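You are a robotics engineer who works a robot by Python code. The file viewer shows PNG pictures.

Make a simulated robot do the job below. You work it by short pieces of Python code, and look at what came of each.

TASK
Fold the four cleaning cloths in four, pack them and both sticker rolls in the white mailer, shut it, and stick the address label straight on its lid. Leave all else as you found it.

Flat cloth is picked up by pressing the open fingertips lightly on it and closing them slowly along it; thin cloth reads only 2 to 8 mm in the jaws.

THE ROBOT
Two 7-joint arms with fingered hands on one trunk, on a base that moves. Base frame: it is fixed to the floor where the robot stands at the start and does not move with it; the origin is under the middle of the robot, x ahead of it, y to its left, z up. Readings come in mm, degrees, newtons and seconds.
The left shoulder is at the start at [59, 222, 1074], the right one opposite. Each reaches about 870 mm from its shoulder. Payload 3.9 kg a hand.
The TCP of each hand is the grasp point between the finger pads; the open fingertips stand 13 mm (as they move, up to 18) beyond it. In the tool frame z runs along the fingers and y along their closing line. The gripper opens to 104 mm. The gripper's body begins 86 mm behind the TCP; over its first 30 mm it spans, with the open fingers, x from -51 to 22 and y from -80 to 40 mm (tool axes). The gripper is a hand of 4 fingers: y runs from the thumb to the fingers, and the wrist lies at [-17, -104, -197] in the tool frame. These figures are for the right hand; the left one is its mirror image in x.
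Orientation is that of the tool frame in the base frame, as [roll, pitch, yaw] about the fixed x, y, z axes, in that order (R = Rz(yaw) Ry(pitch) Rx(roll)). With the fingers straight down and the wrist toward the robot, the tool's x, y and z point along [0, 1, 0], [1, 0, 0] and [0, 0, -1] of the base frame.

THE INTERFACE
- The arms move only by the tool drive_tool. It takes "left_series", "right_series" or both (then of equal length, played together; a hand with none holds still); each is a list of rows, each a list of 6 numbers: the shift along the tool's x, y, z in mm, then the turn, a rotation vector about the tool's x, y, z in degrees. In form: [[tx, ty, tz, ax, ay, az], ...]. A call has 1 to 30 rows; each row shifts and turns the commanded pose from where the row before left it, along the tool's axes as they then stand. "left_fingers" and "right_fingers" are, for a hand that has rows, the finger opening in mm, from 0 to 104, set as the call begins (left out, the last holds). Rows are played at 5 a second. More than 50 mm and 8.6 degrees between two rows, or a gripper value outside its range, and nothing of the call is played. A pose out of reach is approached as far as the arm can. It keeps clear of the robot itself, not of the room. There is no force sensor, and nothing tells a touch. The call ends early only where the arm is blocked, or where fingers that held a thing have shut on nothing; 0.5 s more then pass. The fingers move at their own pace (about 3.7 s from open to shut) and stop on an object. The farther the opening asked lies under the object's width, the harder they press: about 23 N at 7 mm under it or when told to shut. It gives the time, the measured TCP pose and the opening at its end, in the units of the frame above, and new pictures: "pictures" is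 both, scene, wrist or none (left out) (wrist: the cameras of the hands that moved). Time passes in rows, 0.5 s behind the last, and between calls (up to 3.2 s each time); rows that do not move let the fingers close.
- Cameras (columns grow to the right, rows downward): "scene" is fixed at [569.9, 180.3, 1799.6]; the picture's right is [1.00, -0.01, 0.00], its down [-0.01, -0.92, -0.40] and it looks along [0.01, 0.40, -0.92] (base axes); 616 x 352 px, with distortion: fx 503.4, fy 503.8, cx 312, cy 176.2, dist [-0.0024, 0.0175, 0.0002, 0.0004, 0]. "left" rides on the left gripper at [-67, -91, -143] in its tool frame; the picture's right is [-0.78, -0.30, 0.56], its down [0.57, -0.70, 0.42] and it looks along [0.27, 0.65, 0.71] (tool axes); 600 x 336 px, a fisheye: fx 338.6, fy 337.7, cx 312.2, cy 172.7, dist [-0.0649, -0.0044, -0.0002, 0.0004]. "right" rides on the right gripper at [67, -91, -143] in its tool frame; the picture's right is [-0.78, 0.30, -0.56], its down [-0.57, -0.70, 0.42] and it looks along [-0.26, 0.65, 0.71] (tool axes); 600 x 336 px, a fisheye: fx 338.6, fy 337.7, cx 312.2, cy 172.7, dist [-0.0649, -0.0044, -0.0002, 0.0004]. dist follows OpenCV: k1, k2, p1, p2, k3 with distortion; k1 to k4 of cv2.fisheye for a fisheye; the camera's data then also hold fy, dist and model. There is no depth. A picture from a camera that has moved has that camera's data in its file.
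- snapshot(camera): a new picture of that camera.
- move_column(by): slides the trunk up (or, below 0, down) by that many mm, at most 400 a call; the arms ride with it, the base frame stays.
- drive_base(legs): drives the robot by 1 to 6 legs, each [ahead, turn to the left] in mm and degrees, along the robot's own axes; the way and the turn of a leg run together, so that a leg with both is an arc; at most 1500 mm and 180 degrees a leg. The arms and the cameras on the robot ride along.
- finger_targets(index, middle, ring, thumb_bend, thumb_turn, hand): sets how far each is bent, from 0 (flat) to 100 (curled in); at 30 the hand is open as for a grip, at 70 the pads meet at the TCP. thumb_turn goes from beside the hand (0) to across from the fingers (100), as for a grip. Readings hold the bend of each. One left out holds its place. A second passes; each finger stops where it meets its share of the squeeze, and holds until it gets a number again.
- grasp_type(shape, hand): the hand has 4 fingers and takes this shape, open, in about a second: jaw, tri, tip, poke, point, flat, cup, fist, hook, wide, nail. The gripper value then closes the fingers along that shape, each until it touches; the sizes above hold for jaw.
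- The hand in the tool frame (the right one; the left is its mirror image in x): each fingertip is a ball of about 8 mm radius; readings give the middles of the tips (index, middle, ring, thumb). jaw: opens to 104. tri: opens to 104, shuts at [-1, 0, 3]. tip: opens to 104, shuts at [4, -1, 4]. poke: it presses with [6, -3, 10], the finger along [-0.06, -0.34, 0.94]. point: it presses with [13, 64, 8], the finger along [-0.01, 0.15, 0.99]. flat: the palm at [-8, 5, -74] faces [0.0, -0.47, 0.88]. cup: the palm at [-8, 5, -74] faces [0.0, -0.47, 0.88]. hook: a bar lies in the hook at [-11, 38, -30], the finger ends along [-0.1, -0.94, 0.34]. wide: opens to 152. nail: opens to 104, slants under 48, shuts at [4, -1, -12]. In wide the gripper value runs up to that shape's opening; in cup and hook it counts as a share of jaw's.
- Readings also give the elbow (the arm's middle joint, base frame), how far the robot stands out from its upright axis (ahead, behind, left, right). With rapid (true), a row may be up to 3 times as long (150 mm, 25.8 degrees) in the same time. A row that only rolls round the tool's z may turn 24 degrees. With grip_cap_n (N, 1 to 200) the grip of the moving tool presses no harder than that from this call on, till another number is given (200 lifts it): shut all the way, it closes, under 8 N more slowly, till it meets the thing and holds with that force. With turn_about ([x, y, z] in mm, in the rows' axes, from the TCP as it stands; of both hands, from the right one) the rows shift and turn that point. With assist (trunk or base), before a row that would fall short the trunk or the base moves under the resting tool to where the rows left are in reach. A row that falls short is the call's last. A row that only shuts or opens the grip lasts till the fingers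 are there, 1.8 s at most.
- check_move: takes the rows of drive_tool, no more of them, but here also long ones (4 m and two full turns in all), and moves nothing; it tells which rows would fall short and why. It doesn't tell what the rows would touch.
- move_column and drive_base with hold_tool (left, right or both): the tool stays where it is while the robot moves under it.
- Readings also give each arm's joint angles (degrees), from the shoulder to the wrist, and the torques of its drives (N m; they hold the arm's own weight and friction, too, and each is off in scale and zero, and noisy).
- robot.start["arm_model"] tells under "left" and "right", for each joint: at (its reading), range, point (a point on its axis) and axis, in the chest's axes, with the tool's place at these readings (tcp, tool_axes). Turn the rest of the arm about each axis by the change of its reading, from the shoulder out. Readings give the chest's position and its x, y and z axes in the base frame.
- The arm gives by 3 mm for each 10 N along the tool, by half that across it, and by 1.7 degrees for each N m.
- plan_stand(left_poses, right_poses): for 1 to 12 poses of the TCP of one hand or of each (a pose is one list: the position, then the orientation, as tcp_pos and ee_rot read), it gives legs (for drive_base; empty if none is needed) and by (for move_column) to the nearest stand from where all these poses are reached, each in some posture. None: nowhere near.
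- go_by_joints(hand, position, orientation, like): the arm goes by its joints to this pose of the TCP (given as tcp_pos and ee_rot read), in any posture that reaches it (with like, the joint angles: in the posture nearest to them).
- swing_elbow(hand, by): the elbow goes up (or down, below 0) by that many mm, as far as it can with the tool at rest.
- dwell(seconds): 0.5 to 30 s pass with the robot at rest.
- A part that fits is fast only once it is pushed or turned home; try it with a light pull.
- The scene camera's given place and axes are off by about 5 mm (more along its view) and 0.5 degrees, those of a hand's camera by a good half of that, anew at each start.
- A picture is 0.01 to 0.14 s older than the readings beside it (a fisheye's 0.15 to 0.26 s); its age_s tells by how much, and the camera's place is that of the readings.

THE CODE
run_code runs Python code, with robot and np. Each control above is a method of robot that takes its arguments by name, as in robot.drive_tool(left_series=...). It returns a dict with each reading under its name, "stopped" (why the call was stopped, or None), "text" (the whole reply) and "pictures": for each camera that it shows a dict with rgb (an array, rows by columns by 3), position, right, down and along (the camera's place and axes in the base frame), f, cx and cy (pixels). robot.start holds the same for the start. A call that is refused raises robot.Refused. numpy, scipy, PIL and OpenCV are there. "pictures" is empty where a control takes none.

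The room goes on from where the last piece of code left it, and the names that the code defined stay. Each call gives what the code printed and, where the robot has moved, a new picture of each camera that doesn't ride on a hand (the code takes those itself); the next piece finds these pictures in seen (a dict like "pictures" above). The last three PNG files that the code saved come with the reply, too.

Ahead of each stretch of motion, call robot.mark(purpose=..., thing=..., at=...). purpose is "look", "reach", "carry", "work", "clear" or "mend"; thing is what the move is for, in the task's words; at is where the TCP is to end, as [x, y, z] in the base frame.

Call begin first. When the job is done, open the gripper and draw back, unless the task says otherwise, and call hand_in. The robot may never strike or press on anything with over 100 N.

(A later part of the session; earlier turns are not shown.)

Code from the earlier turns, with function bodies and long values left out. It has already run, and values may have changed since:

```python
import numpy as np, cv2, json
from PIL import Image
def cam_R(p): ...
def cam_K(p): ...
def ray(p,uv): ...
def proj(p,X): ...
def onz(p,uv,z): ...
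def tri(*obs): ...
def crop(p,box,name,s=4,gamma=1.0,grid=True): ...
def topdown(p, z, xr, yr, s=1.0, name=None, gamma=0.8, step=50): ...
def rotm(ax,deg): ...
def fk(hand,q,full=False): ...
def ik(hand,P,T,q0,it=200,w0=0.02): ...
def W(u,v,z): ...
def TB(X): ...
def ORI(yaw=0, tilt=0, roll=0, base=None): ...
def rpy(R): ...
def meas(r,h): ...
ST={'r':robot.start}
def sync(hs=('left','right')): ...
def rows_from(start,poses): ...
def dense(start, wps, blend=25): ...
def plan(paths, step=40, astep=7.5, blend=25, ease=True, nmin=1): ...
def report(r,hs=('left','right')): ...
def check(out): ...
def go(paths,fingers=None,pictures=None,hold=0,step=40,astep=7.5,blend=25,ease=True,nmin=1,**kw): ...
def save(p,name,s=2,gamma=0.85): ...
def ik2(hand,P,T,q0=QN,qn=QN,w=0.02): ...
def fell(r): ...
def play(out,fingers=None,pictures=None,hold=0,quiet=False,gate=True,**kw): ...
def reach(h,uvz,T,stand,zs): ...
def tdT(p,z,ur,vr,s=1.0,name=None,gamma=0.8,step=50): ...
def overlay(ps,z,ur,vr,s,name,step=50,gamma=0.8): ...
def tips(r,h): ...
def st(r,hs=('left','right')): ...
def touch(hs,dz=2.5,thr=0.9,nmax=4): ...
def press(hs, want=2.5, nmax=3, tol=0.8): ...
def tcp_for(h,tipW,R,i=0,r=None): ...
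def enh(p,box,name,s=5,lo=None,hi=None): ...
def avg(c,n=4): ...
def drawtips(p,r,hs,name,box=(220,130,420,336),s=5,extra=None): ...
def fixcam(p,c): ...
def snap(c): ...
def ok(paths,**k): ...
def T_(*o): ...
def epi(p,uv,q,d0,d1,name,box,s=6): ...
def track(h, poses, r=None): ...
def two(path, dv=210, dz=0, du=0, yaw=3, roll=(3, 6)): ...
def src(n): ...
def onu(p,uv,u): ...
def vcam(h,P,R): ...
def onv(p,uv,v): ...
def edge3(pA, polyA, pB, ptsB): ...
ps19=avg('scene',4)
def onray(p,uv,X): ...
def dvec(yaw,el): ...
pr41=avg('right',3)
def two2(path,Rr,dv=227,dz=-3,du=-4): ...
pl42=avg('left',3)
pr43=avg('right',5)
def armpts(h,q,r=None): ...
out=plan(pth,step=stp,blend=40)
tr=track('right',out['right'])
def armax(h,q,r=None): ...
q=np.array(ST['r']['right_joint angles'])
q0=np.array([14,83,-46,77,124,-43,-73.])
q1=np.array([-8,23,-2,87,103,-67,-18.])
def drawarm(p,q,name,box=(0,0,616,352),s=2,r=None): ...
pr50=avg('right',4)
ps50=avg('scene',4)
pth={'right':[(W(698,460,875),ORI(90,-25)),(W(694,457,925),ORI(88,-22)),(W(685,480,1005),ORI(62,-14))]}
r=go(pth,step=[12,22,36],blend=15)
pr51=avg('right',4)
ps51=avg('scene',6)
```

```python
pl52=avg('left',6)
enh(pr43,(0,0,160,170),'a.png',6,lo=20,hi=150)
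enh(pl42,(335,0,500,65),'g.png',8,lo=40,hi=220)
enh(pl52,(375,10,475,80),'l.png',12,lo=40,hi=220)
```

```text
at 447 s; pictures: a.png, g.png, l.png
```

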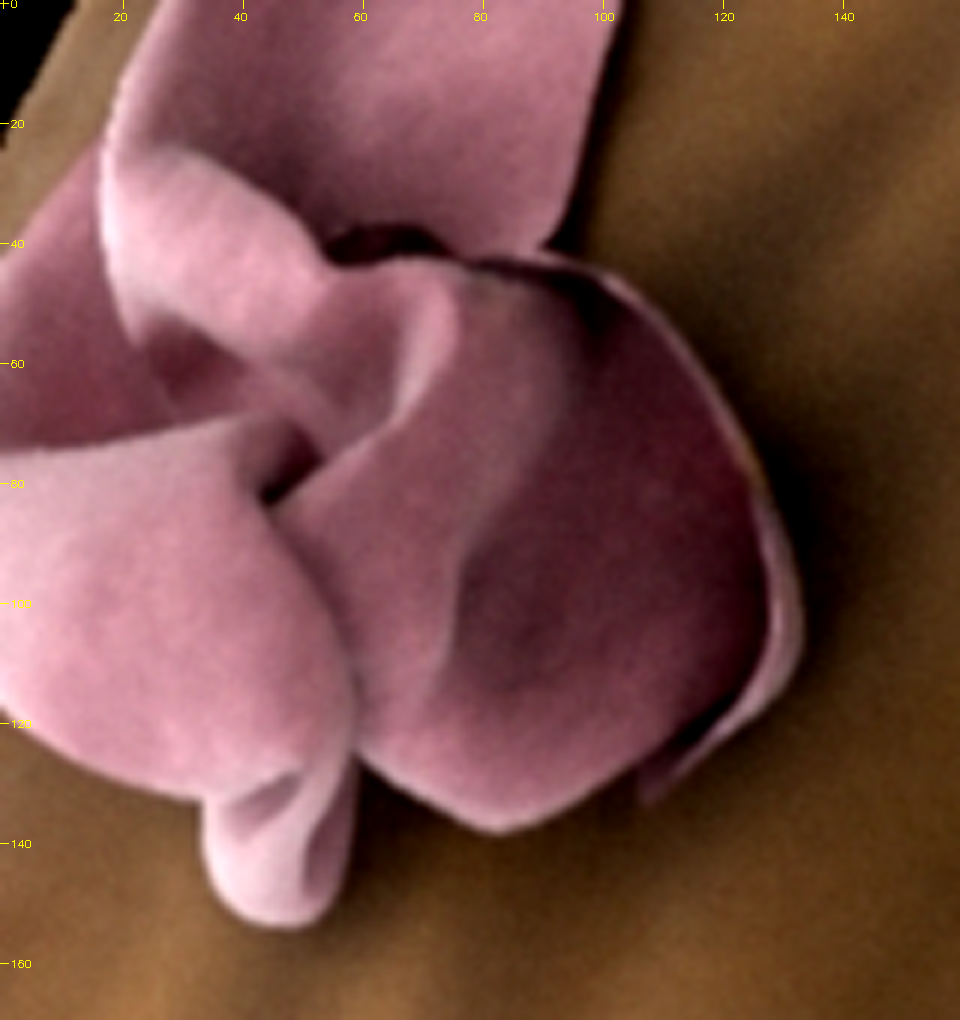

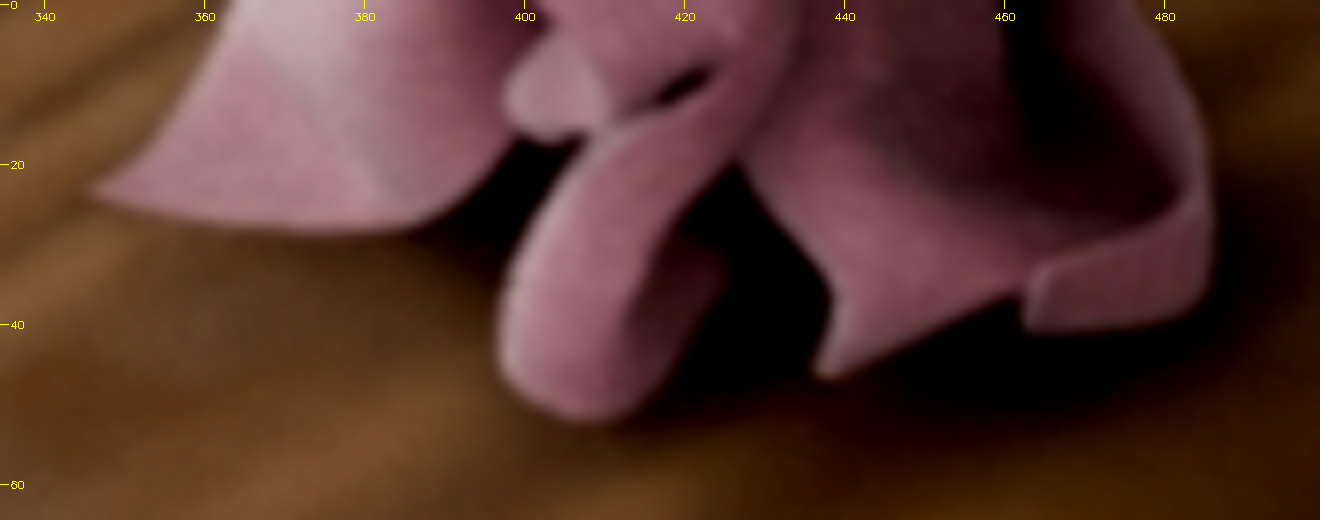

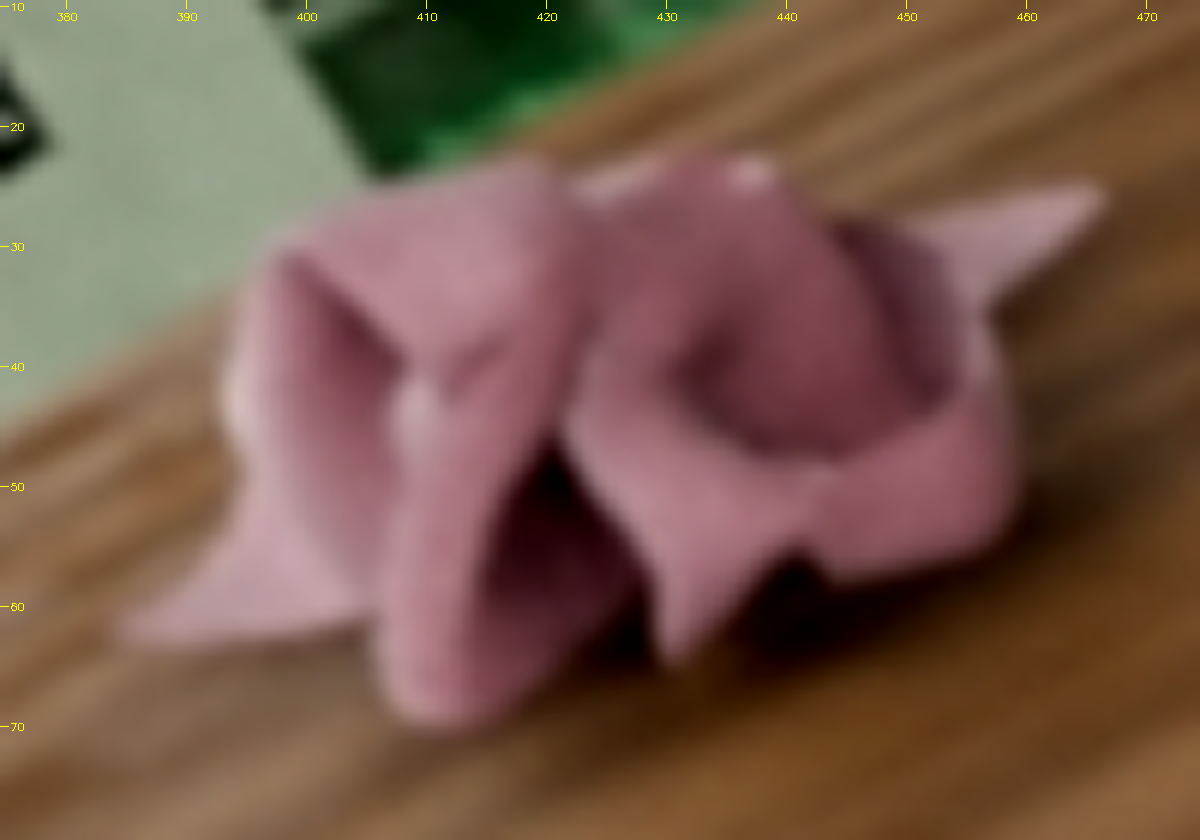

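```python
print(TB(pr43['position']),TB(pl42['position']),TB(pl52['position']))
print('top corner'); T_((pl42,(464,33)),(pr43,(108,133))); T_((pl42,(464,33)),(pl52,(444,48))); T_((pl42,(464,33)),(pr43,(113,124)));T_((pl52,(444,48)),(pr43,(113,124)))
print('low end'); T_((pl42,(463,41)),(pr43,(108,133))); T_((pl42,(463,41)),(pl52,(444.5,58)))
print('top bend'); T_((pl42,(483,24)),(pr43,(127,106))); T_((pl52,(454,42)),(pr43,(127,106)))
print('C4'); T_((pl42,(437.5,46.5)),(pl52,(430.5,65))); T_((pl42,(437.5,46.5)),(pr43,(83,138)))
print('top edge'); edge3(pl42,[(464,33),(475,29),(483,24),(480,15),(472,0)],pr43,[(113,124),(120,118),(126,108),(127,95),(123,75)])
print('scene'); T_((pl42,(464,33)),(ps51,(414.5,38)));T_((pl42,(483,24)),(ps51,(417,47)))
```

```text
[ 880.5  754.2 1077.2] [ 715.7  944.7 1053. ] [ 462.   934.2 1018.2]
top corner
[951.2 811.6 837.8] [[-4.4, -1.5], [5.7, -0.6]] dist to right 458 to left 408
[959.3 797.9 827.3] [[2.4, -3.1], [-1.4, 2.3]] dist to right 457 to left 423
[955.6 806.9 831.4] [[-2.3, -0.7], [2.9, -0.3]] dist to right 459 to left 415
[953.6 801.8 834.5] [[-3.9, 0.3], [7.0, -4.4]] dist to right 453 to left 415
low end
[954.3 814.3 826.7] [[-4.7, -1.6], [5.9, -0.6]] dist to right 466 to left 412
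[965.8 801.  810.8] [[0.9, -1.1], [-0.5, 0.8]] dist to right 470 to left 431
top bend
[949.8 786.6 836.5] [[-5.1, -1.6], [7.1, -0.5]] dist to right 440 to left 419
[951.1 783.2 835.7] [[-4.6, 0.6], [8.8, -5.2]] dist to right 438 to left 422
C4
[987.  824.6 804.5] [[1.0, -1.2], [-0.6, 0.9]] dist to right 501 to left 441
[975.8 834.8 818.4] [[-3.5, -1.3], [4.3, -0.6]] dist to right 496 to left 424
top edge
(113, 124) [464.  33.] [955.6 806.9 831.4] [[-2.3, -0.7], [2.9, -0.3]]
(120, 118) [465.  33.] [956.4 802.2 827.7] [[0.0, 0.0], [-0.0, 0.0]]
(126, 108) [470.  31.] [958.  793.8 824.5] [[0.1, 0.0], [-0.1, 0.0]]
(127, 95) [475.   5.] [953.8 781.8 854.6] [[0.0, -0.0], [-0.0, 0.0]]
(123, 75) [469.  31.] [987.6 778.  797.3] [[-0.1, -0.0], [0.1, -0.0]]
scene
[947.8 813.3 843.1] [[-4.8, -3.2], [-1.7, 1.8]] dist to right 455 to left 403
[947.1 787.9 841.5] [[-5.2, -3.7], [-2.1, 2.0]] dist to right 437 to left 415
at 447 s; pictures: none, as the robot has not moved
```

```python
DZ=190
RLp=ORI(-22,15,0)
pth={'left':[(W(720,930,1020),ORI(-8,18,-2)),(W(930,806,895+DZ),RLp)],'right':[(W(680,580,1090),ORI(35,-8)),(W(670,690,1150),ORI(15,0,15))]}
print(ok(pth,step=42,blend=60))
out=plan(pth,step=42,blend=60)
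print(track('left',out['left'])[::4].round()); print(track('right',out['right'])[::3].round())
print(ok({'left':pth['left']+[(W(955,795,826+DZ),RLp)]}))
```

```text
ok
[[-21.  22. -57. 103. -69. -51.  92.   0.   0.]
 [ -3.  10. -54. 106. -39. -59.  58.   0.   0.]
 [ 24.  -1. -46.  85. -18. -59.  45.   0.   0.]]
[[  67.   95. -118.   85.  -26.   38.   78.    0.    0.]
 [  77.  106. -120.  103.  -41.   28.  110.    0.    0.]
 [  81.  112. -118.  114.  -53.   25.  137.    0.    0.]
 [  81.  116. -115.  122.  -59.   21.  156.    0.    0.]]
ok
at 447 s; pictures: scene
```

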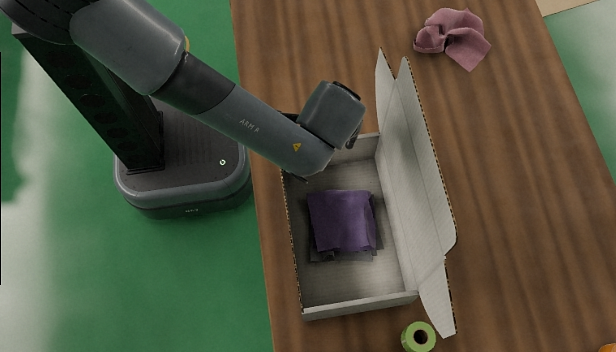

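```python
for mid,end in [((690,640,1030,(55,-5,-15)),(700,720,1150,(10,0,-5))),((690,680,990,(60,0,0)),(700,720,1150,(10,0,0))),((690,680,1000,(40,-20,0)),(700,720,1150,(10,-10,0))),((690,660,1010,(50,-10,-25)),(700,720,1150,(10,0,-10)))]:
    pp={'right':[(W(*mid[:3]),ORI(*mid[3])),(W(*end[:3]),ORI(*end[3]))]}
    o=plan(pp,step=42,blend=60); t=track('right',o['right'])
    print(mid,ok(pp,step=42,blend=60)); print(t[::3].round(), t[-1].round(), armpts('right',t[-1][:7])[3].round())
```

```text
(690, 640, 1030, (55, -5, -15)) ok
[[  66.   95. -117.   87.  -26.   36.   76.    0.    0.]
 [  72.  101. -121.  112.  -40.    8.   91.    0.    0.]
 [  89.  102. -119.  122. -111.   20.  172.   12.   18.]
 [  63.  101.  -74.  130. -119.   43.  172.   36.   53.]] [  53.  100.  -61.  130. -118.   49.  172.   38.   56.] [ 396.  468. 1476.]
(690, 680, 990, (60, 0, 0)) ok
[[  65.   93. -117.   84.  -25.   38.   75.    0.    0.]
 [  63.   92. -114.   99.  -20.   25.   76.    0.    0.]
 [  69.   94. -118.  114.  -21.    8.   89.    0.    0.]
 [ 136.  136. -147.  144.   44.  -40.   26.  215.   25.]
 [ 111.  105. -145.  144.   26.  -38.   79.    8.    1.]] [ 111.  105. -145.  144.   26.  -38.   79.    8.    1.] [ 374.  473. 1510.]
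(690, 680, 1000, (40, -20, 0)) ok
[[  68.   93. -119.   85.  -28.   37.   80.    0.    0.]
 [  85.   86. -133.   99.  -52.   22.  128.    0.    0.]
 [ 119.   75. -147.  112.  -80.   15.  172.   80.   25.]
 [ 121.   92. -138.  121.  -97.   37.  172.   32.   47.]] [ 121.   92. -138.  121.  -97.   37.  172.   32.   47.] [ 431.  501. 1550.]
(690, 660, 1010, (50, -10, -25)) ok
[[  66.   95. -118.   87.  -27.   34.   77.    0.    0.]
 [ 101.   88. -147.  109.  -67.   -1.  126.   61.    6.]
 [  96.   92. -147.  132.   -6.  -31.   73.    0.    0.]
 [ 105.   97. -145.  142.   12.  -43.   78.    0.    0.]] [ 111.   99. -144.  144.   21.  -49.   83.   24.    3.] [ 404.  481. 1519.]
at 447 s; pictures: scene
```

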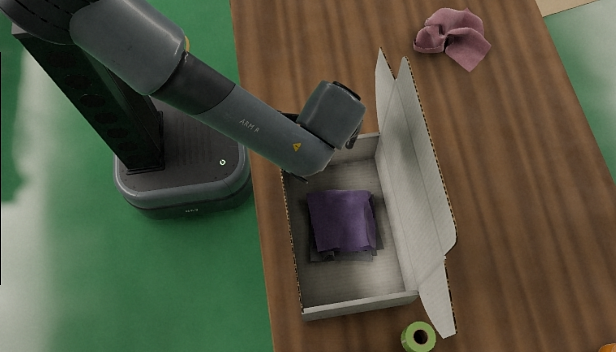

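```python
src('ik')
def solve(h,P,R,q0,r=None):
    r=r or ST['r']; C=np.array(r['chest position']); A=np.array(r['chest axes'])
    return ik(h,A@(P-C),A@R,np.array(q0,float),it=60,w0=0)
def jpath(h,q0,q1,n=8,r=None):
    r=r or ST['r']; C=np.array(r['chest position']); A=np.array(r['chest axes'])
    for s in np.linspace(0,1,n+1):
        q=q0+(q1-q0)*s; P,T,pts,axs=fk(h,q,True); Rw=A.T@T; Pw=C+P@A
        corners=np.array([[x,y,z] for x in (-51,25) for y in (-60,55) for z in (-100,10)]+[[67 if h=='right' else -67,-91,-143]])
        X=TB(Pw+corners@Rw.T)
        print(round(s,2),'tcp',TB(Pw).round(),'hand u max',X[:,0].max().round(),'z min',X[:,2].min().round(),'wrist',TB(C+pts[5]@A).round(),'elbow',TB(C+pts[3]@A).round())
qn=np.array(ST['r']['right_joint angles'])
Pt,Rt=W(670,700,1150),ORI(20,0,15)
qt,e,ea=solve('right',Pt,Rt,[-5,55,-15,138,45,-70,20]); print(qt.round(),e,ea)
jpath('right',qn,qt)
```

```text
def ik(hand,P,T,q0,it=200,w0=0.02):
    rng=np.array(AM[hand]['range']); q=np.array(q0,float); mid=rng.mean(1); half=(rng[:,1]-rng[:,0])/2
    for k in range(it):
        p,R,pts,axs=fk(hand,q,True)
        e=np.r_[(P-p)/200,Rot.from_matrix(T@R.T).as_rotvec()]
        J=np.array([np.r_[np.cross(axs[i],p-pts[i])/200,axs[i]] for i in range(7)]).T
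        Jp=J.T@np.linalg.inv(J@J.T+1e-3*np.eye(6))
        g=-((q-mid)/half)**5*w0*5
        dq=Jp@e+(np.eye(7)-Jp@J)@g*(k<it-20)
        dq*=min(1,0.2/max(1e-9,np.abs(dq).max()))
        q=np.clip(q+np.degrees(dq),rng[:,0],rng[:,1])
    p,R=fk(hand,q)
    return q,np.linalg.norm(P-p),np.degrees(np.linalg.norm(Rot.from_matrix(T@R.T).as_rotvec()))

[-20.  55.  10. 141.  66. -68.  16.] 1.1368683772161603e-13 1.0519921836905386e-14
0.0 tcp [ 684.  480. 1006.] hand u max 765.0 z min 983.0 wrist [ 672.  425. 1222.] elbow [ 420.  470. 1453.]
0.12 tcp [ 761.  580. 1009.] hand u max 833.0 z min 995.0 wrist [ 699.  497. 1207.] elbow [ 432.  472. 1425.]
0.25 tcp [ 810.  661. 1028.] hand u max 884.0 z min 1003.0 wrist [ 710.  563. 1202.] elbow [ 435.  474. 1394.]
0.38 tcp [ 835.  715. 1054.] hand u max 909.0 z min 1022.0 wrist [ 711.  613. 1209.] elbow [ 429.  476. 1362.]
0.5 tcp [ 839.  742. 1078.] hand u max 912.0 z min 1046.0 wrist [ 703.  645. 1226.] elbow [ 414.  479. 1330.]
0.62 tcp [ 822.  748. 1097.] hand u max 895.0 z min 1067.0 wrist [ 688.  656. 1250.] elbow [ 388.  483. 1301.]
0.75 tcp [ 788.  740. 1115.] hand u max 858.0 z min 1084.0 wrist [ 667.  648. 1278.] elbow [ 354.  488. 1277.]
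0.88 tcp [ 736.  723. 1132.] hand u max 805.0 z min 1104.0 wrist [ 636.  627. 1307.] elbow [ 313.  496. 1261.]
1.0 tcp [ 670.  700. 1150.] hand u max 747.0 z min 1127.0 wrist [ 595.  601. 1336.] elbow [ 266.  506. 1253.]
at 447 s; pictures: none, as the robot has not moved
```

```python
pp={'right':[(W(665,600,1040),ORI(60,-12)),(W(640,745,1075),ORI(58,-10))]}
o=plan(pp,step=42,blend=60); t=track('right',o['right']); print(ok(pp),t[-1].round())
Pt,Rt=W(670,730,1150),ORI(20,0,15)
qt,e,ea=solve('right',Pt,Rt,[-5,50,-15,138,45,-70,20]); print(qt.round(),e,ea)
jpath('right',t[-1][:7],qt)
```

```text
ok [  91.   94. -125.  121.  -75.   24.  146.    0.    0.]
[-16.  52.   5. 143.  60. -71.  20.] 3.06111178766429e-13 7.824043100926045e-14
0.0 tcp [ 640.  745. 1075.] hand u max 721.0 z min 1056.0 wrist [ 618.  678. 1287.] elbow [ 431.  482. 1496.]
0.12 tcp [ 669.  849. 1116.] hand u max 740.0 z min 1097.0 wrist [ 626.  725. 1296.] elbow [ 454.  485. 1470.]
0.25 tcp [ 700.  923. 1169.] hand u max 771.0 z min 1136.0 wrist [ 629.  763. 1308.] elbow [ 468.  487. 1434.]
0.38 tcp [ 736.  953. 1218.] hand u max 807.0 z min 1176.0 wrist [ 632.  785. 1323.] elbow [ 469.  488. 1393.]
0.5 tcp [ 770.  940. 1245.] hand u max 842.0 z min 1197.0 wrist [ 635.  787. 1337.] elbow [ 457.  490. 1349.]
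0.62 tcp [ 789.  897. 1242.] hand u max 861.0 z min 1194.0 wrist [ 638.  770. 1346.] elbow [ 430.  493. 1307.]
0.75 tcp [ 780.  840. 1215.] hand u max 851.0 z min 1173.0 wrist [ 636.  734. 1348.] elbow [ 390.  497. 1271.]
0.88 tcp [ 739.  782. 1179.] hand u max 808.0 z min 1147.0 wrist [ 623.  685. 1343.] elbow [ 338.  505. 1246.]
1.0 tcp [ 670.  730. 1150.] hand u max 747.0 z min 1127.0 wrist [ 595.  631. 1336.] elbow [ 277.  518. 1234.]
at 447 s; pictures: scene
```

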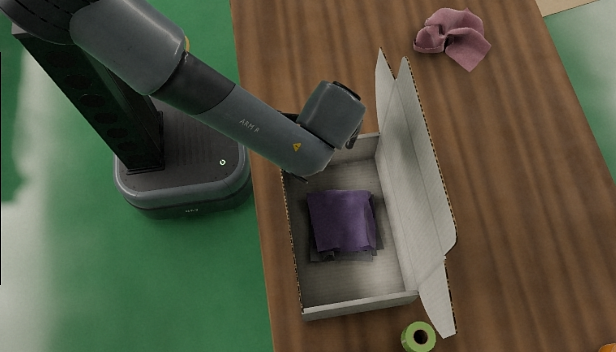

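```python
ps=avg('scene',4); pl=avg('left',3); pr=avg('right',3)
crop(ps,(0,0,616,352),'a.png',2,0.9)
crop(pl,(0,0,600,336),'b.png',2,0.8)
crop(pr,(0,0,600,336),'c.png',2,0.8)
report(ST['r'],['left','right'])
print(ST['r']['text'])
```

```text
left uvz [597.5 999.8 915.3] err [-0.5 -0.2  0.3] aerr [ 0.  -0.1 -0.1] gap 17.1 q [-22.  23. -57. 101. -72. -51.  97.]
right uvz [ 684.2  479.9 1005.9] err [-0.8 -0.1  0.9] aerr [-0.1 -0.3 -0. ] gap 23.5 q [  66.   93. -118.   82.  -25.   40.   74.]
t 447.0
clock: 447.0
left_tcp_pos: [443.2, 1077.1, 915.3]
left_ee_rot: [157.9, 3.7, 100.9]
left_finger_gap: 17.1
left_shape: jaw
left_bend: [63.0, 63.0, 63.0, 63.0, 100.0]
left_fingertips: [[-8.5, 17.1, 3.6], [11.2, 16.9, 3.4], [30.7, 17.5, -0.5], [-0.2, -18.2, 2.5]]
left_joint angles: [-22.5, 23.4, -57.2, 101.2, -72.3, -51.3, 96.9]
left_joint torques: [-0.01, -1.63, -0.36, 9.11, -1.09, 0.03, 0.07]
left_elbow: [33.1, 1299.1, 1151.0]
right_tcp_pos: [605.7, 575.8, 1005.9]
right_ee_rot: [-166.0, 0.3, 160.5]
right_finger_gap: 23.5
right_shape: jaw
right_bend: [60.0, 61.0, 61.0, 61.0, 100.0]
right_fingertips: [[8.6, 20.1, 4.0], [-11.5, 20.0, 3.7], [-31.6, 19.6, 0.3], [0.0, -21.1, 3.3]]
right_joint angles: [65.5, 93.3, -117.7, 81.9, -25.0, 39.8, 74.1]
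right_joint torques: [7.97, 8.67, 6.33, -2.22, 0.8, 0.27, -0.07]
right_elbow: [345.9, 527.1, 1452.8]
right joints allow a turn about the tool's z of: [40.0, -290.0]
trunk travel left (down, up): [-862.0, 78.0]
robot x, y, heading: [108.9, 993.9, 8.0]
stands out: [500.0, 240.0, 380.0, 640.0]
chest position: [109.7, 996.2, 1409.8]
chest axes: [[0.9906, 0.1368, -0.0001], [-0.1368, 0.9906, 0.0001], [0.0001, -0.0001, 1.0]]
at 447 s; pictures: a.png, b.png, c.png
```

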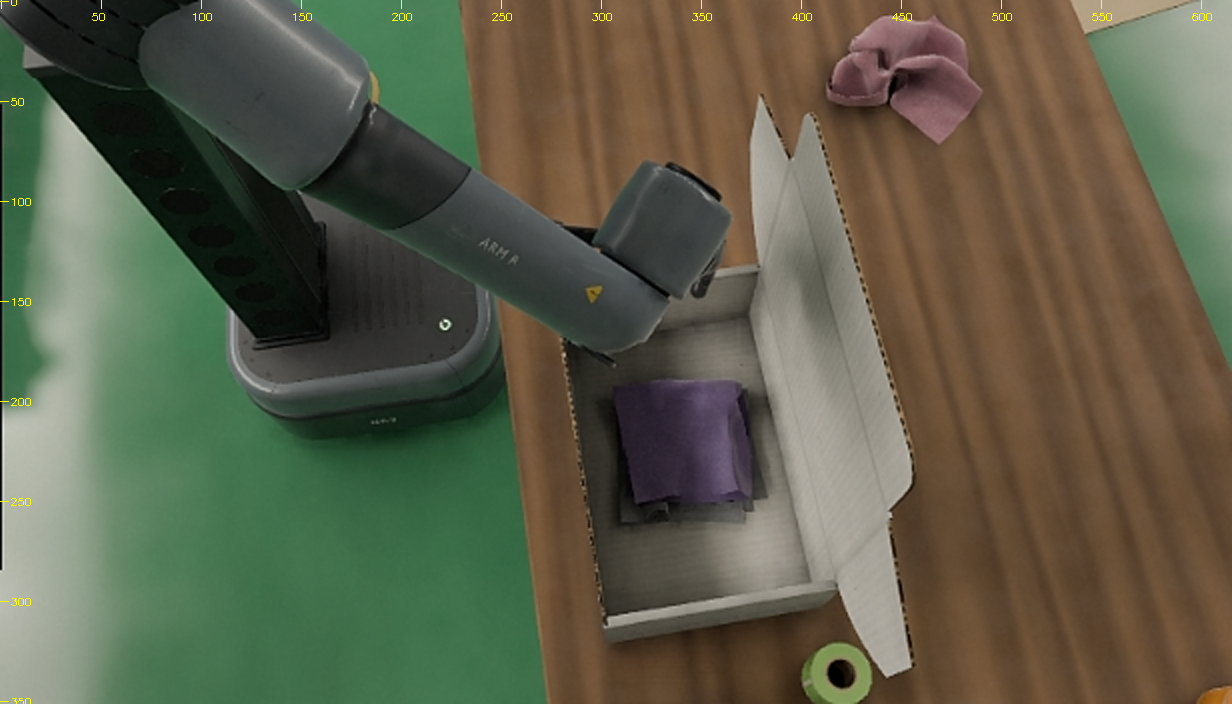

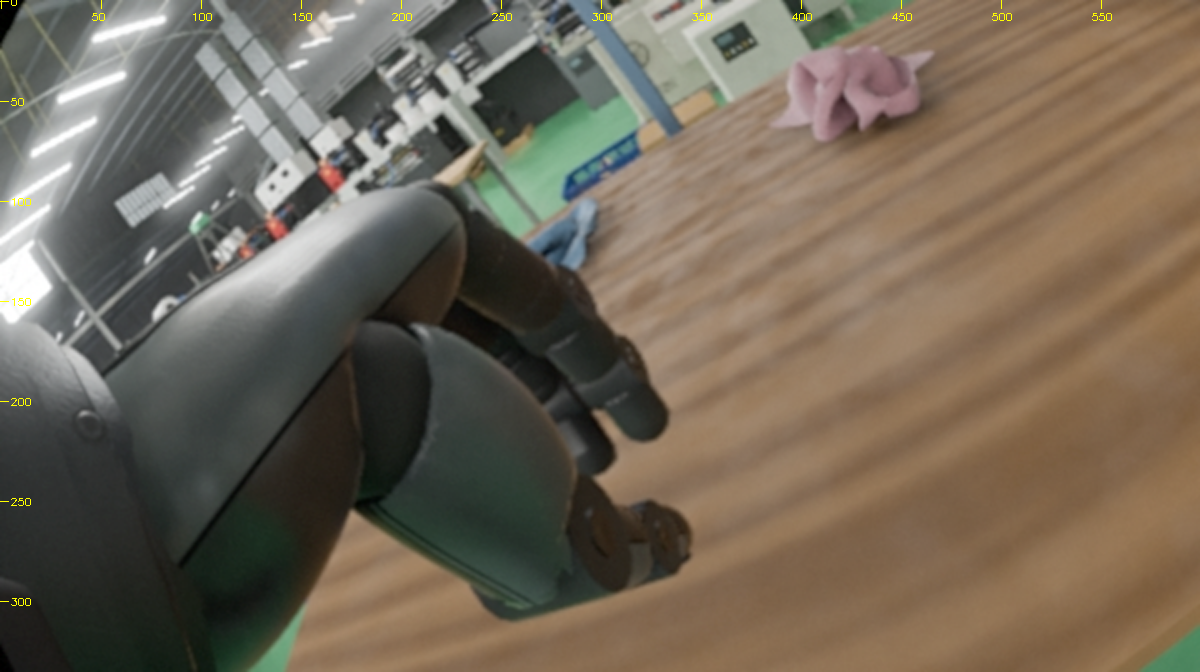

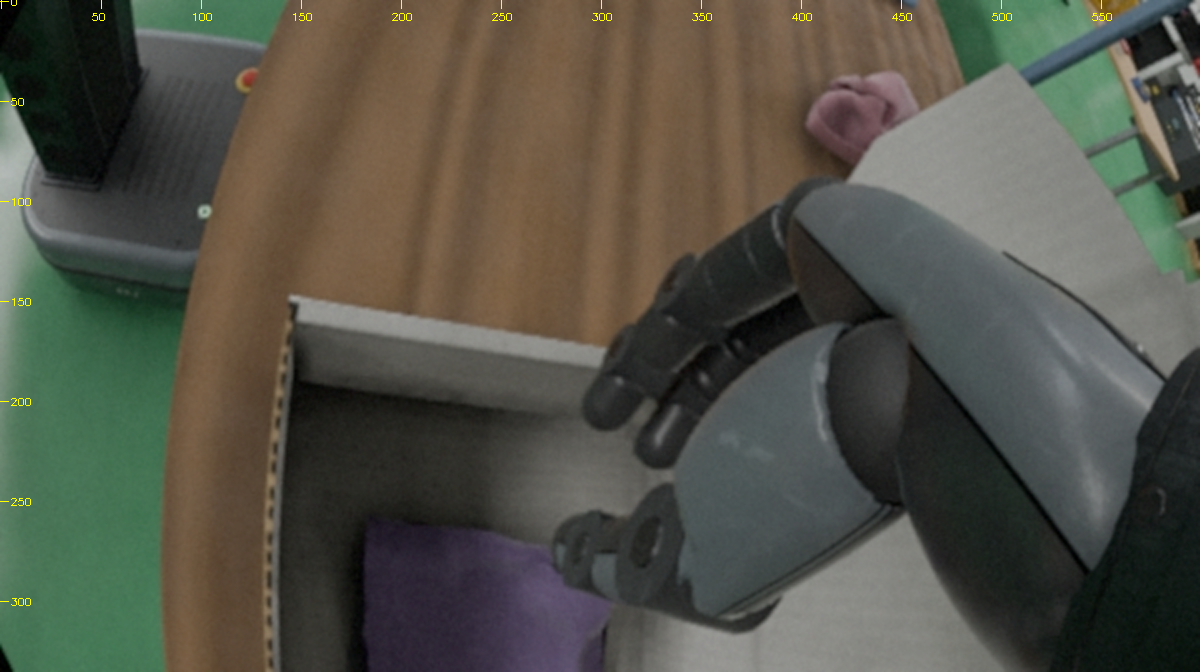

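```python
enh(ps,(400,0,505,85),'a.png',10)
enh(pl,(375,10,480,85),'b.png',10)
enh(pr,(390,20,480,95),'c.png',10)
```

```text
at 447 s; pictures: a.png, b.png, c.png
```

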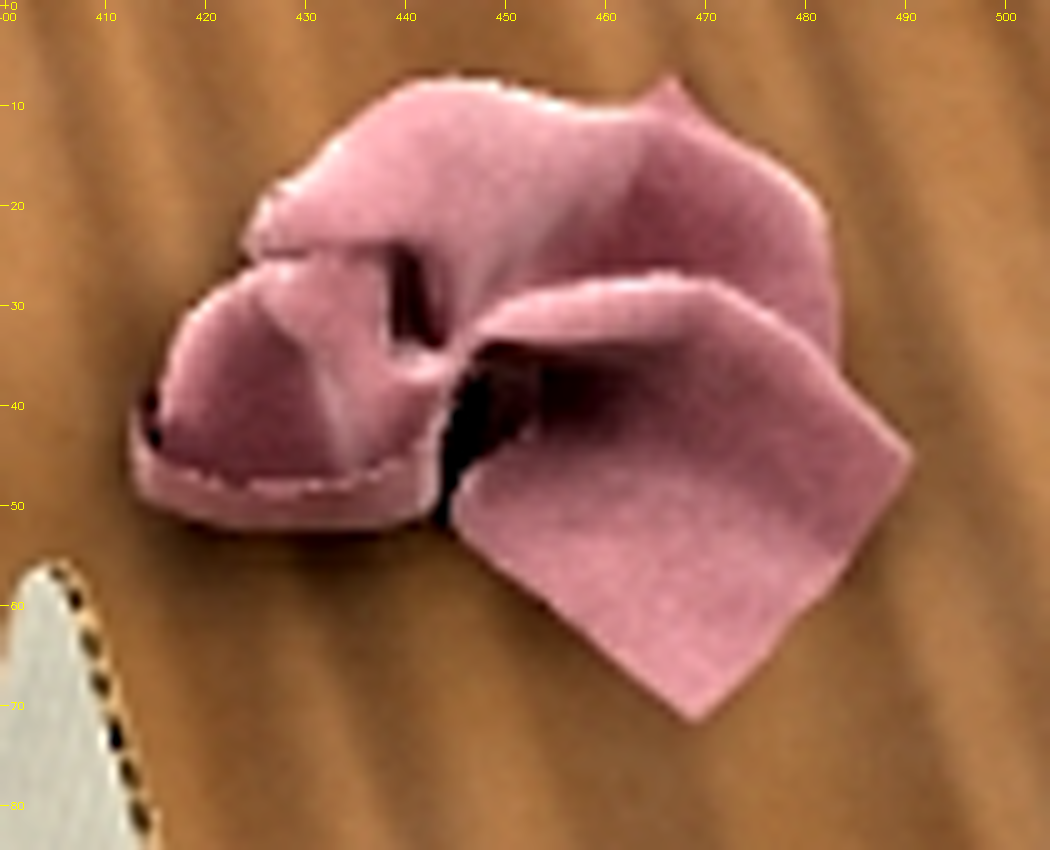

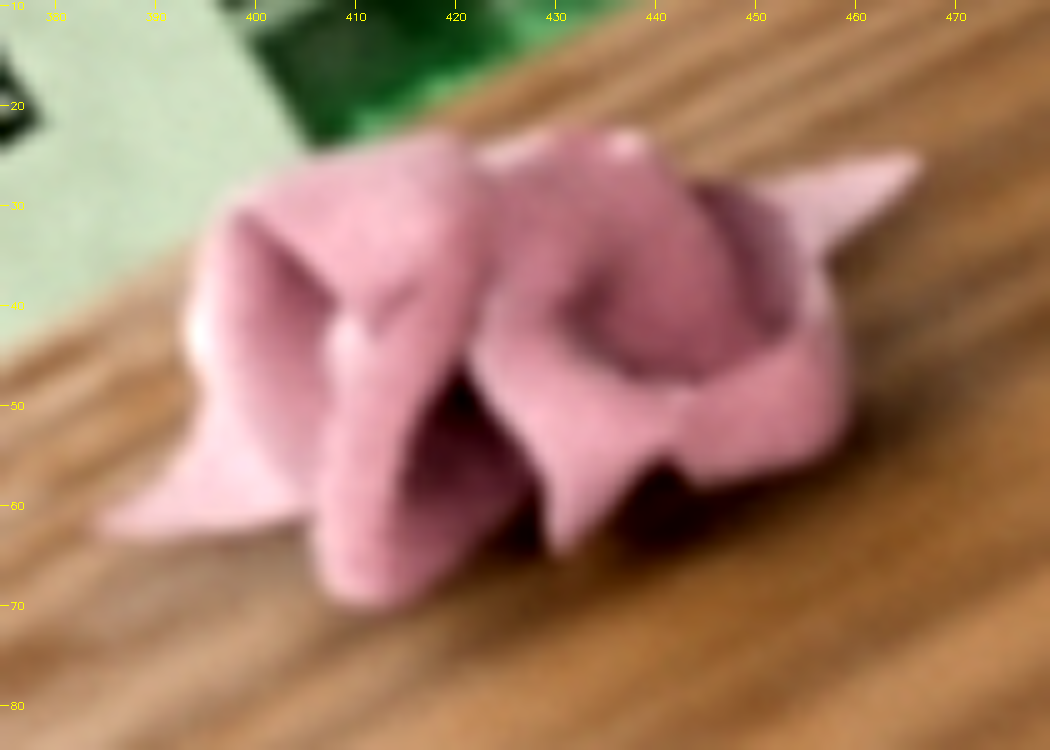

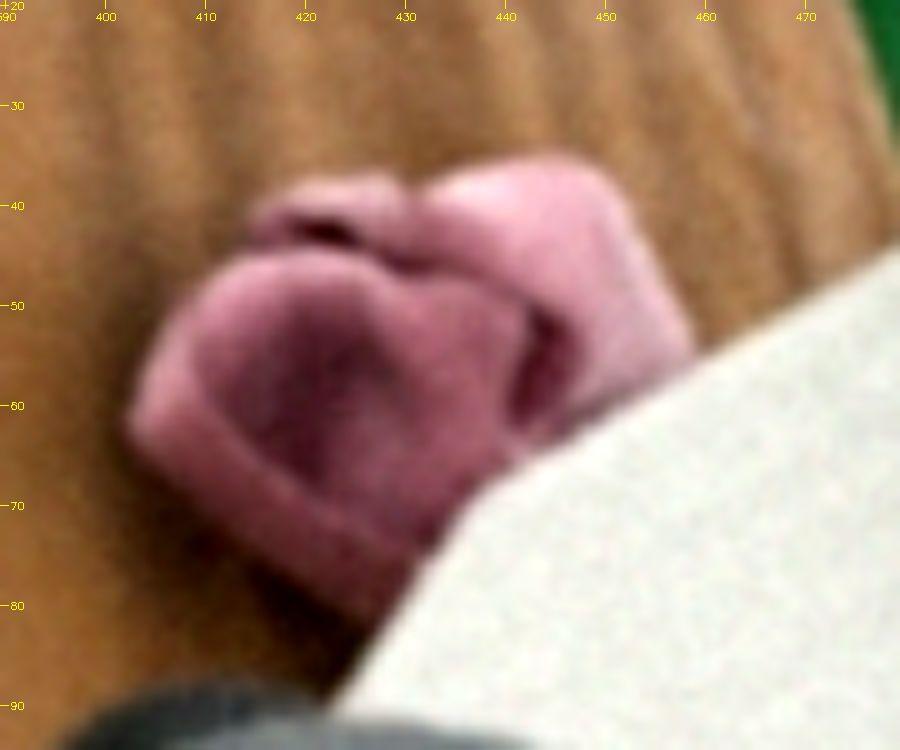

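```python
def around(p,X,name,half=(55,42),s=9):
    uv=np.array(proj(p,X)).ravel(); x0=int(np.clip(uv[0]-half[0],0,p['rgb'].shape[1]-2*half[0])); y0=int(np.clip(uv[1]-half[1],0,p['rgb'].shape[0]-2*half[1]))
    print(name,uv.round(),TB(p['position']))
    return enh(p,(x0,y0,x0+2*half[0],y0+2*half[1]),name,s)
around(pr43,W(1020,800,840),'a.png',(70,50),8)
around(pl42,W(1020,800,840),'b.png',(70,50),8)
around(pl52,W(1020,800,840),'c.png',(70,50),8)
```

```text
a.png [67. 69.] [ 880.5  754.2 1077.2]
b.png [429.   1.] [ 715.7  944.7 1053. ]
c.png [425.  38.] [ 462.   934.2 1018.2]
at 447 s; pictures: a.png, b.png, c.png
```

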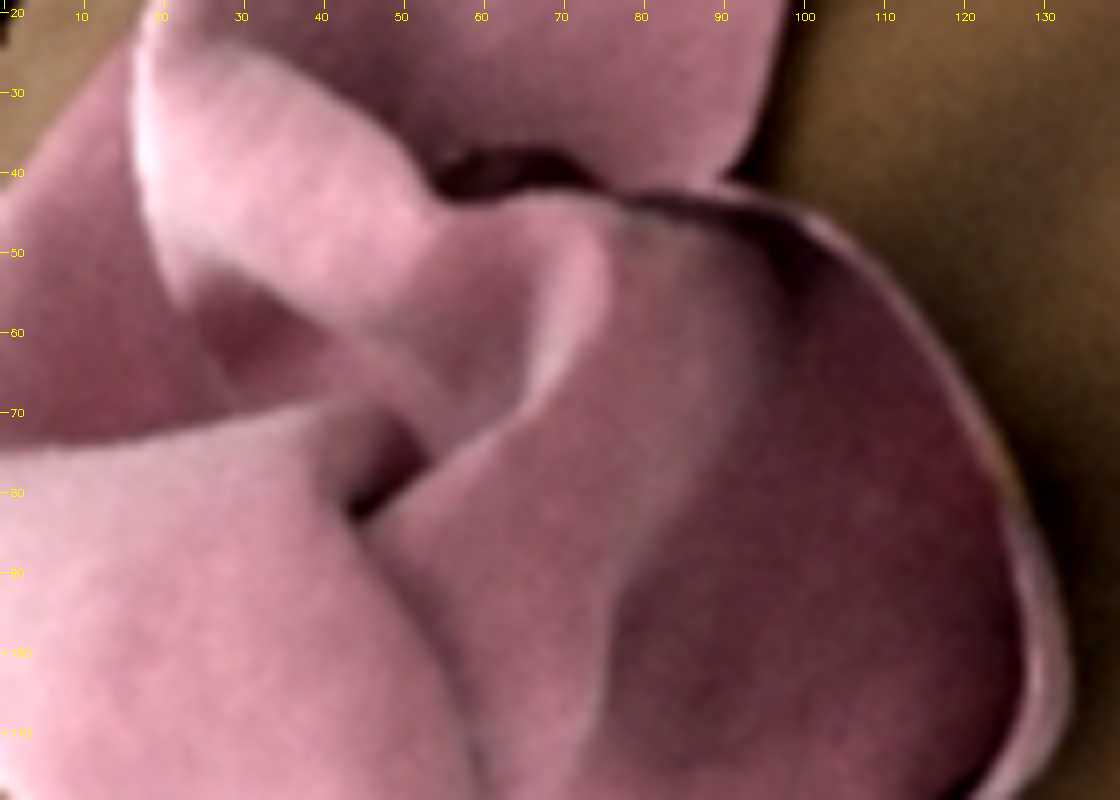

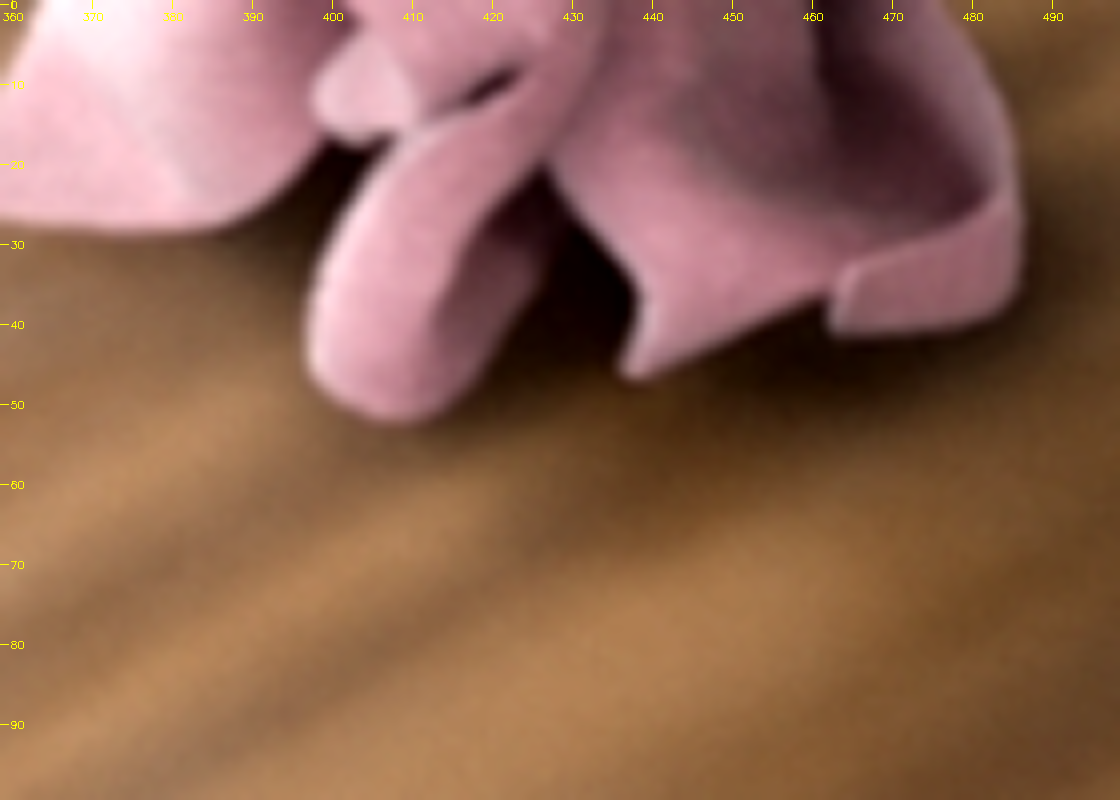

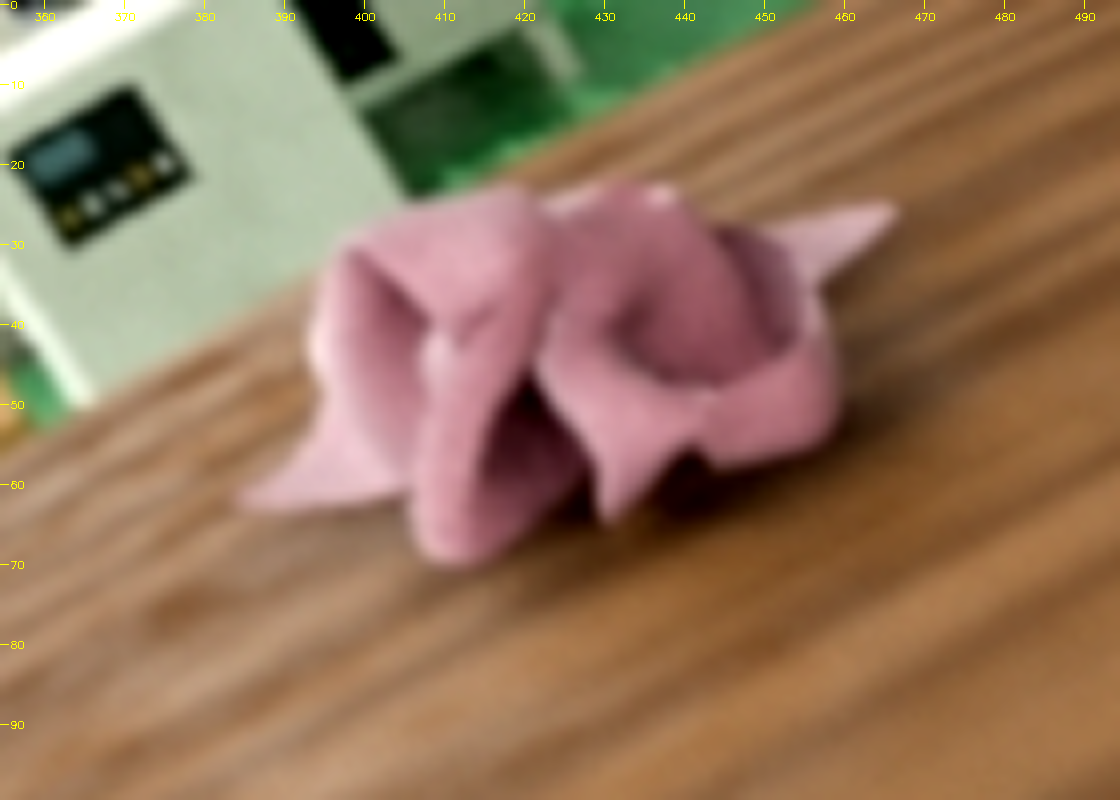

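```python
robot.mark(purpose='clear',thing='lilac cloth',at=list(map(float,W(640,745,1075))))
pth={'right':[(W(665,600,1040),ORI(60,-12)),(W(640,745,1075),ORI(58,-10))]}
print(ok(pth))
r=go(pth,step=45)
q0=np.array(r['right_joint angles'])
for P,R,like in [(W(670,730,1150),ORI(20,0,15),[-16,52,5,143,60,-71,20]),(W(680,760,1130),ORI(15,0,50),[-16,52,5,130,80,-71,0]),(W(675,780,1130),ORI(15,0,72),[-16,40,5,120,100,-67,-18])]:
    q1,e,ea=solve('right',P,R,like); print(q1.round(),e,ea); jpath('right',q0,q1)
```

```text
ok
right uvz [ 638.9  745.2 1075.6] err [-1.1  0.2  0.6] aerr [-0.3  0.2  0. ] gap 23.5 q [  91.   94. -125.  122.  -76.   25.  147.]
t 449.0
[-16.  52.   5. 143.  60. -71.  20.] 4.366225850770097e-13 3.632701933235903e-14
0.0 tcp [ 638.  746. 1076.] hand u max 720.0 z min 1056.0 wrist [ 617.  679. 1288.] elbow [ 431.  482. 1497.]
0.12 tcp [ 667.  850. 1117.] hand u max 738.0 z min 1098.0 wrist [ 624.  726. 1297.] elbow [ 454.  485. 1471.]
0.25 tcp [ 698.  924. 1170.] hand u max 768.0 z min 1137.0 wrist [ 628.  763. 1310.] elbow [ 467.  486. 1435.]
0.38 tcp [ 734.  954. 1220.] hand u max 805.0 z min 1177.0 wrist [ 631.  785. 1324.] elbow [ 468.  488. 1393.]
0.5 tcp [ 769.  941. 1247.] hand u max 841.0 z min 1199.0 wrist [ 634.  787. 1338.] elbow [ 456.  490. 1349.]
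0.62 tcp [ 788.  897. 1244.] hand u max 860.0 z min 1196.0 wrist [ 637.  769. 1347.] elbow [ 429.  492. 1308.]
0.75 tcp [ 780.  839. 1216.] hand u max 851.0 z min 1174.0 wrist [ 635.  733. 1349.] elbow [ 389.  497. 1273.]
0.88 tcp [ 739.  781. 1179.] hand u max 808.0 z min 1147.0 wrist [ 623.  685. 1344.] elbow [ 337.  505. 1248.]
1.0 tcp [ 670.  730. 1150.] hand u max 747.0 z min 1127.0 wrist [ 595.  631. 1336.] elbow [ 277.  517. 1236.]
[-16.  42.   8. 128.  88. -65.  15.] 1.8852829216231156e-13 1.8179149552466725e-14
0.0 tcp [ 638.  746. 1076.] hand u max 720.0 z min 1056.0 wrist [ 617.  679. 1288.] elbow [ 431.  482. 1497.]
0.12 tcp [ 676.  851. 1117.] hand u max 748.0 z min 1097.0 wrist [ 636.  726. 1298.] elbow [ 459.  487. 1469.]
0.25 tcp [ 718.  925. 1169.] hand u max 791.0 z min 1133.0 wrist [ 652.  763. 1307.] elbow [ 477.  491. 1429.]
0.38 tcp [ 765.  952. 1212.] hand u max 839.0 z min 1163.0 wrist [ 666.  782. 1316.] elbow [ 481.  496. 1381.]
0.5 tcp [ 805.  936. 1225.] hand u max 879.0 z min 1170.0 wrist [ 680.  778. 1320.] elbow [ 468.  502. 1331.]
0.62 tcp [ 821.  894. 1205.] hand u max 893.0 z min 1151.0 wrist [ 689.  751. 1315.] elbow [ 439.  508. 1283.]
0.75 tcp [ 802.  846. 1168.] hand u max 869.0 z min 1120.0 wrist [ 688.  704. 1297.] elbow [ 395.  518. 1242.]
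0.88 tcp [ 751.  802. 1138.] hand u max 822.0 z min 1094.0 wrist [ 667.  644. 1271.] elbow [ 338.  532. 1214.]
1.0 tcp [ 680.  760. 1130.] hand u max 761.0 z min 1084.0 wrist [ 621.  577. 1244.] elbow [ 272.  551. 1200.]
[-16.  38.   7. 118. 108. -64.   9.] 1.632702903446565e-13 3.831751805630466e-14
0.0 tcp [ 638.  746. 1076.] hand u max 720.0 z min 1056.0 wrist [ 617.  679. 1288.] elbow [ 431.  482. 1497.]
0.12 tcp [ 684.  849. 1117.] hand u max 756.0 z min 1096.0 wrist [ 644.  723. 1297.] elbow [ 462.  488. 1468.]
0.25 tcp [ 736.  918. 1165.] hand u max 809.0 z min 1127.0 wrist [ 667.  757. 1304.] elbow [ 481.  493. 1427.]
0.38 tcp [ 789.  939. 1197.] hand u max 864.0 z min 1147.0 wrist [ 688.  772. 1306.] elbow [ 486.  500. 1377.]
0.5 tcp [ 827.  920. 1194.] hand u max 901.0 z min 1140.0 wrist [ 706.  765. 1300.] elbow [ 473.  507. 1324.]
0.62 tcp [ 832.  884. 1161.] hand u max 900.0 z min 1109.0 wrist [ 716.  736. 1281.] elbow [ 443.  516. 1274.]
0.75 tcp [ 798.  851. 1123.] hand u max 866.0 z min 1078.0 wrist [ 710.  690. 1249.] elbow [ 397.  527. 1231.]
0.88 tcp [ 741.  821. 1110.] hand u max 818.0 z min 1058.0 wrist [ 681.  631. 1210.] elbow [ 339.  544. 1201.]
1.0 tcp [ 675.  780. 1130.] hand u max 757.0 z min 1078.0 wrist [ 624.  567. 1175.] elbow [ 272.  566. 1187.]
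at 449 s; pictures: scene
```

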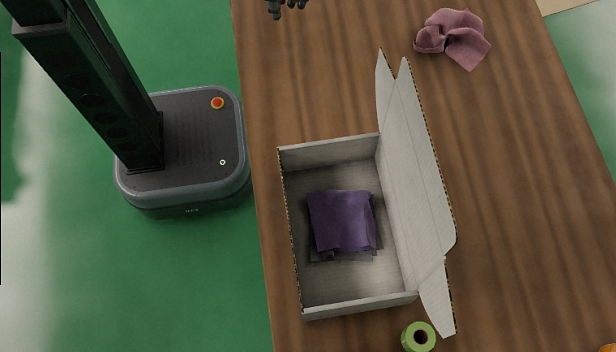

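```python
Pt=W(670,730,1150); Rt=ORI(20,0,15)
robot.mark(purpose='reach',thing='pink cloth',at=list(map(float,Pt)))
r=robot.go_by_joints(hand='right',position=list(map(float,Pt)),orientation=list(map(float,rpy(Rt))),like=[-16,52,5,143,60,-71,20])
ST['r']=r; sync(['right']); print(r['stopped']); report(r,['left','right'])
pr=avg('right',3); crop(pr,(0,0,600,336),'c.png',2,0.8)
```

```text
None
left uvz [597.5 999.9 915.4] err [-0.5 -0.1  0.4] aerr [ 0.  -0.1 -0.1] gap 17.1 q [-23.  23. -57. 101. -72. -51.  97.]
right uvz [ 669.5  729.7 1150.1] err [0. 0. 0.] aerr [0. 0. 0.] gap 23.5 q [-17.  52.   5. 143.  60. -71.  20.]
t 453.1
at 453 s; pictures: scene, c.png
```

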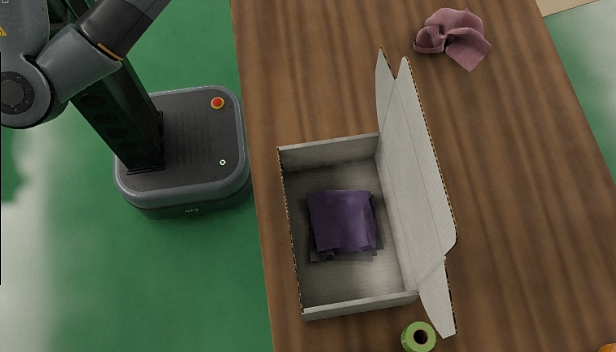

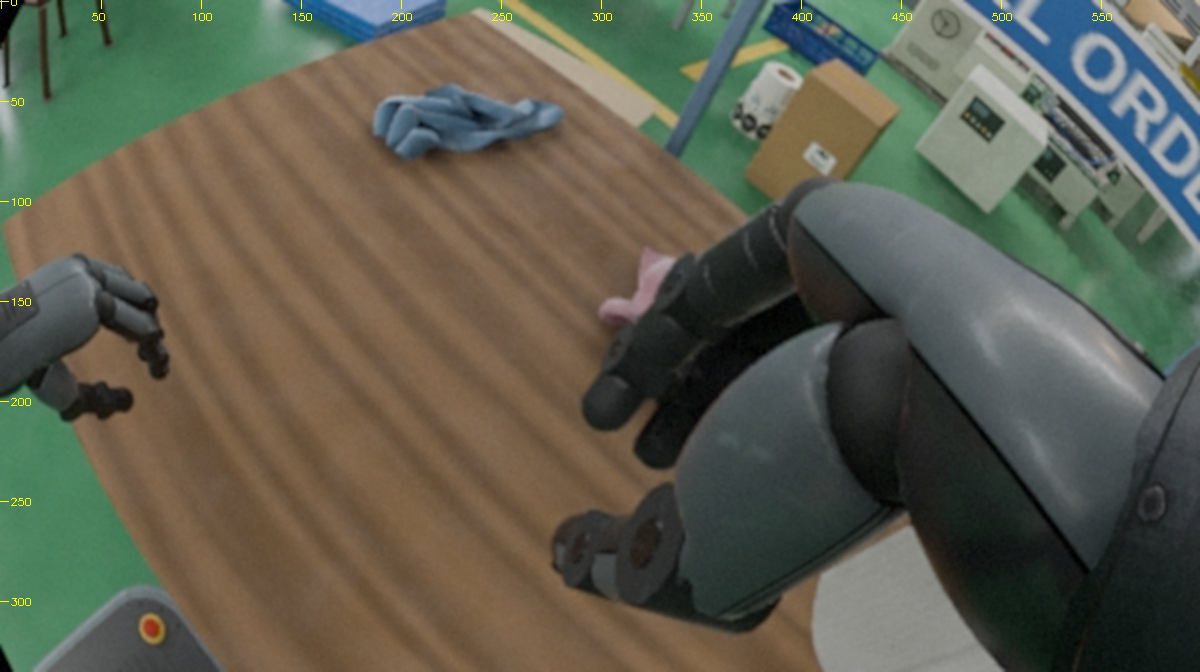

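```python
pr60=pr
robot.mark(purpose='reach',thing='pink cloth',at=list(map(float,W(950,795,831))))
pth={'left':[(W(720,930,1020),ORI(-8,18,-2)),(W(925,806,1085),ORI(-22,15,0))]}
print(ok(pth))
r=go(pth,fingers={'left':24},step=45)
pl61=avg('left',3); crop(pl61,(0,0,600,336),'b.png',2,0.8)
print(armpts('left',np.array(r['left_joint angles'])))
print(armpts('right',np.array(r['right_joint angles'])))
```

```text
ok
left uvz [ 924.4  804.7 1084.2] err [-0.6 -1.3 -0.8] aerr [ 0.1  0.2 -0.3] gap 23.2 q [ 52.   5. -60.  66.   7. -51.  56.]
t 456.3
[[ 327.4 1121.5 1410.1]
 [ 344.5 1188.4 1417.8]
 [ 411.6 1185.3 1362.8]
 [ 572.6 1149.3 1241.9]
 [ 641.9 1063.3 1217.2]
 [ 790.7  877.8 1247.5]
 [ 830.7  861.3 1213.6]]
[[ 324.   814.5 1410. ]
 [ 317.5  745.2 1410.8]
 [ 296.6  677.6 1360.6]
 [ 276.7  515.4 1237.5]
 [ 379.9  556.2 1259.5]
 [ 595.   630.1 1335.2]
 [ 622.   652.3 1292.8]]
at 456 s; pictures: scene, b.png
```

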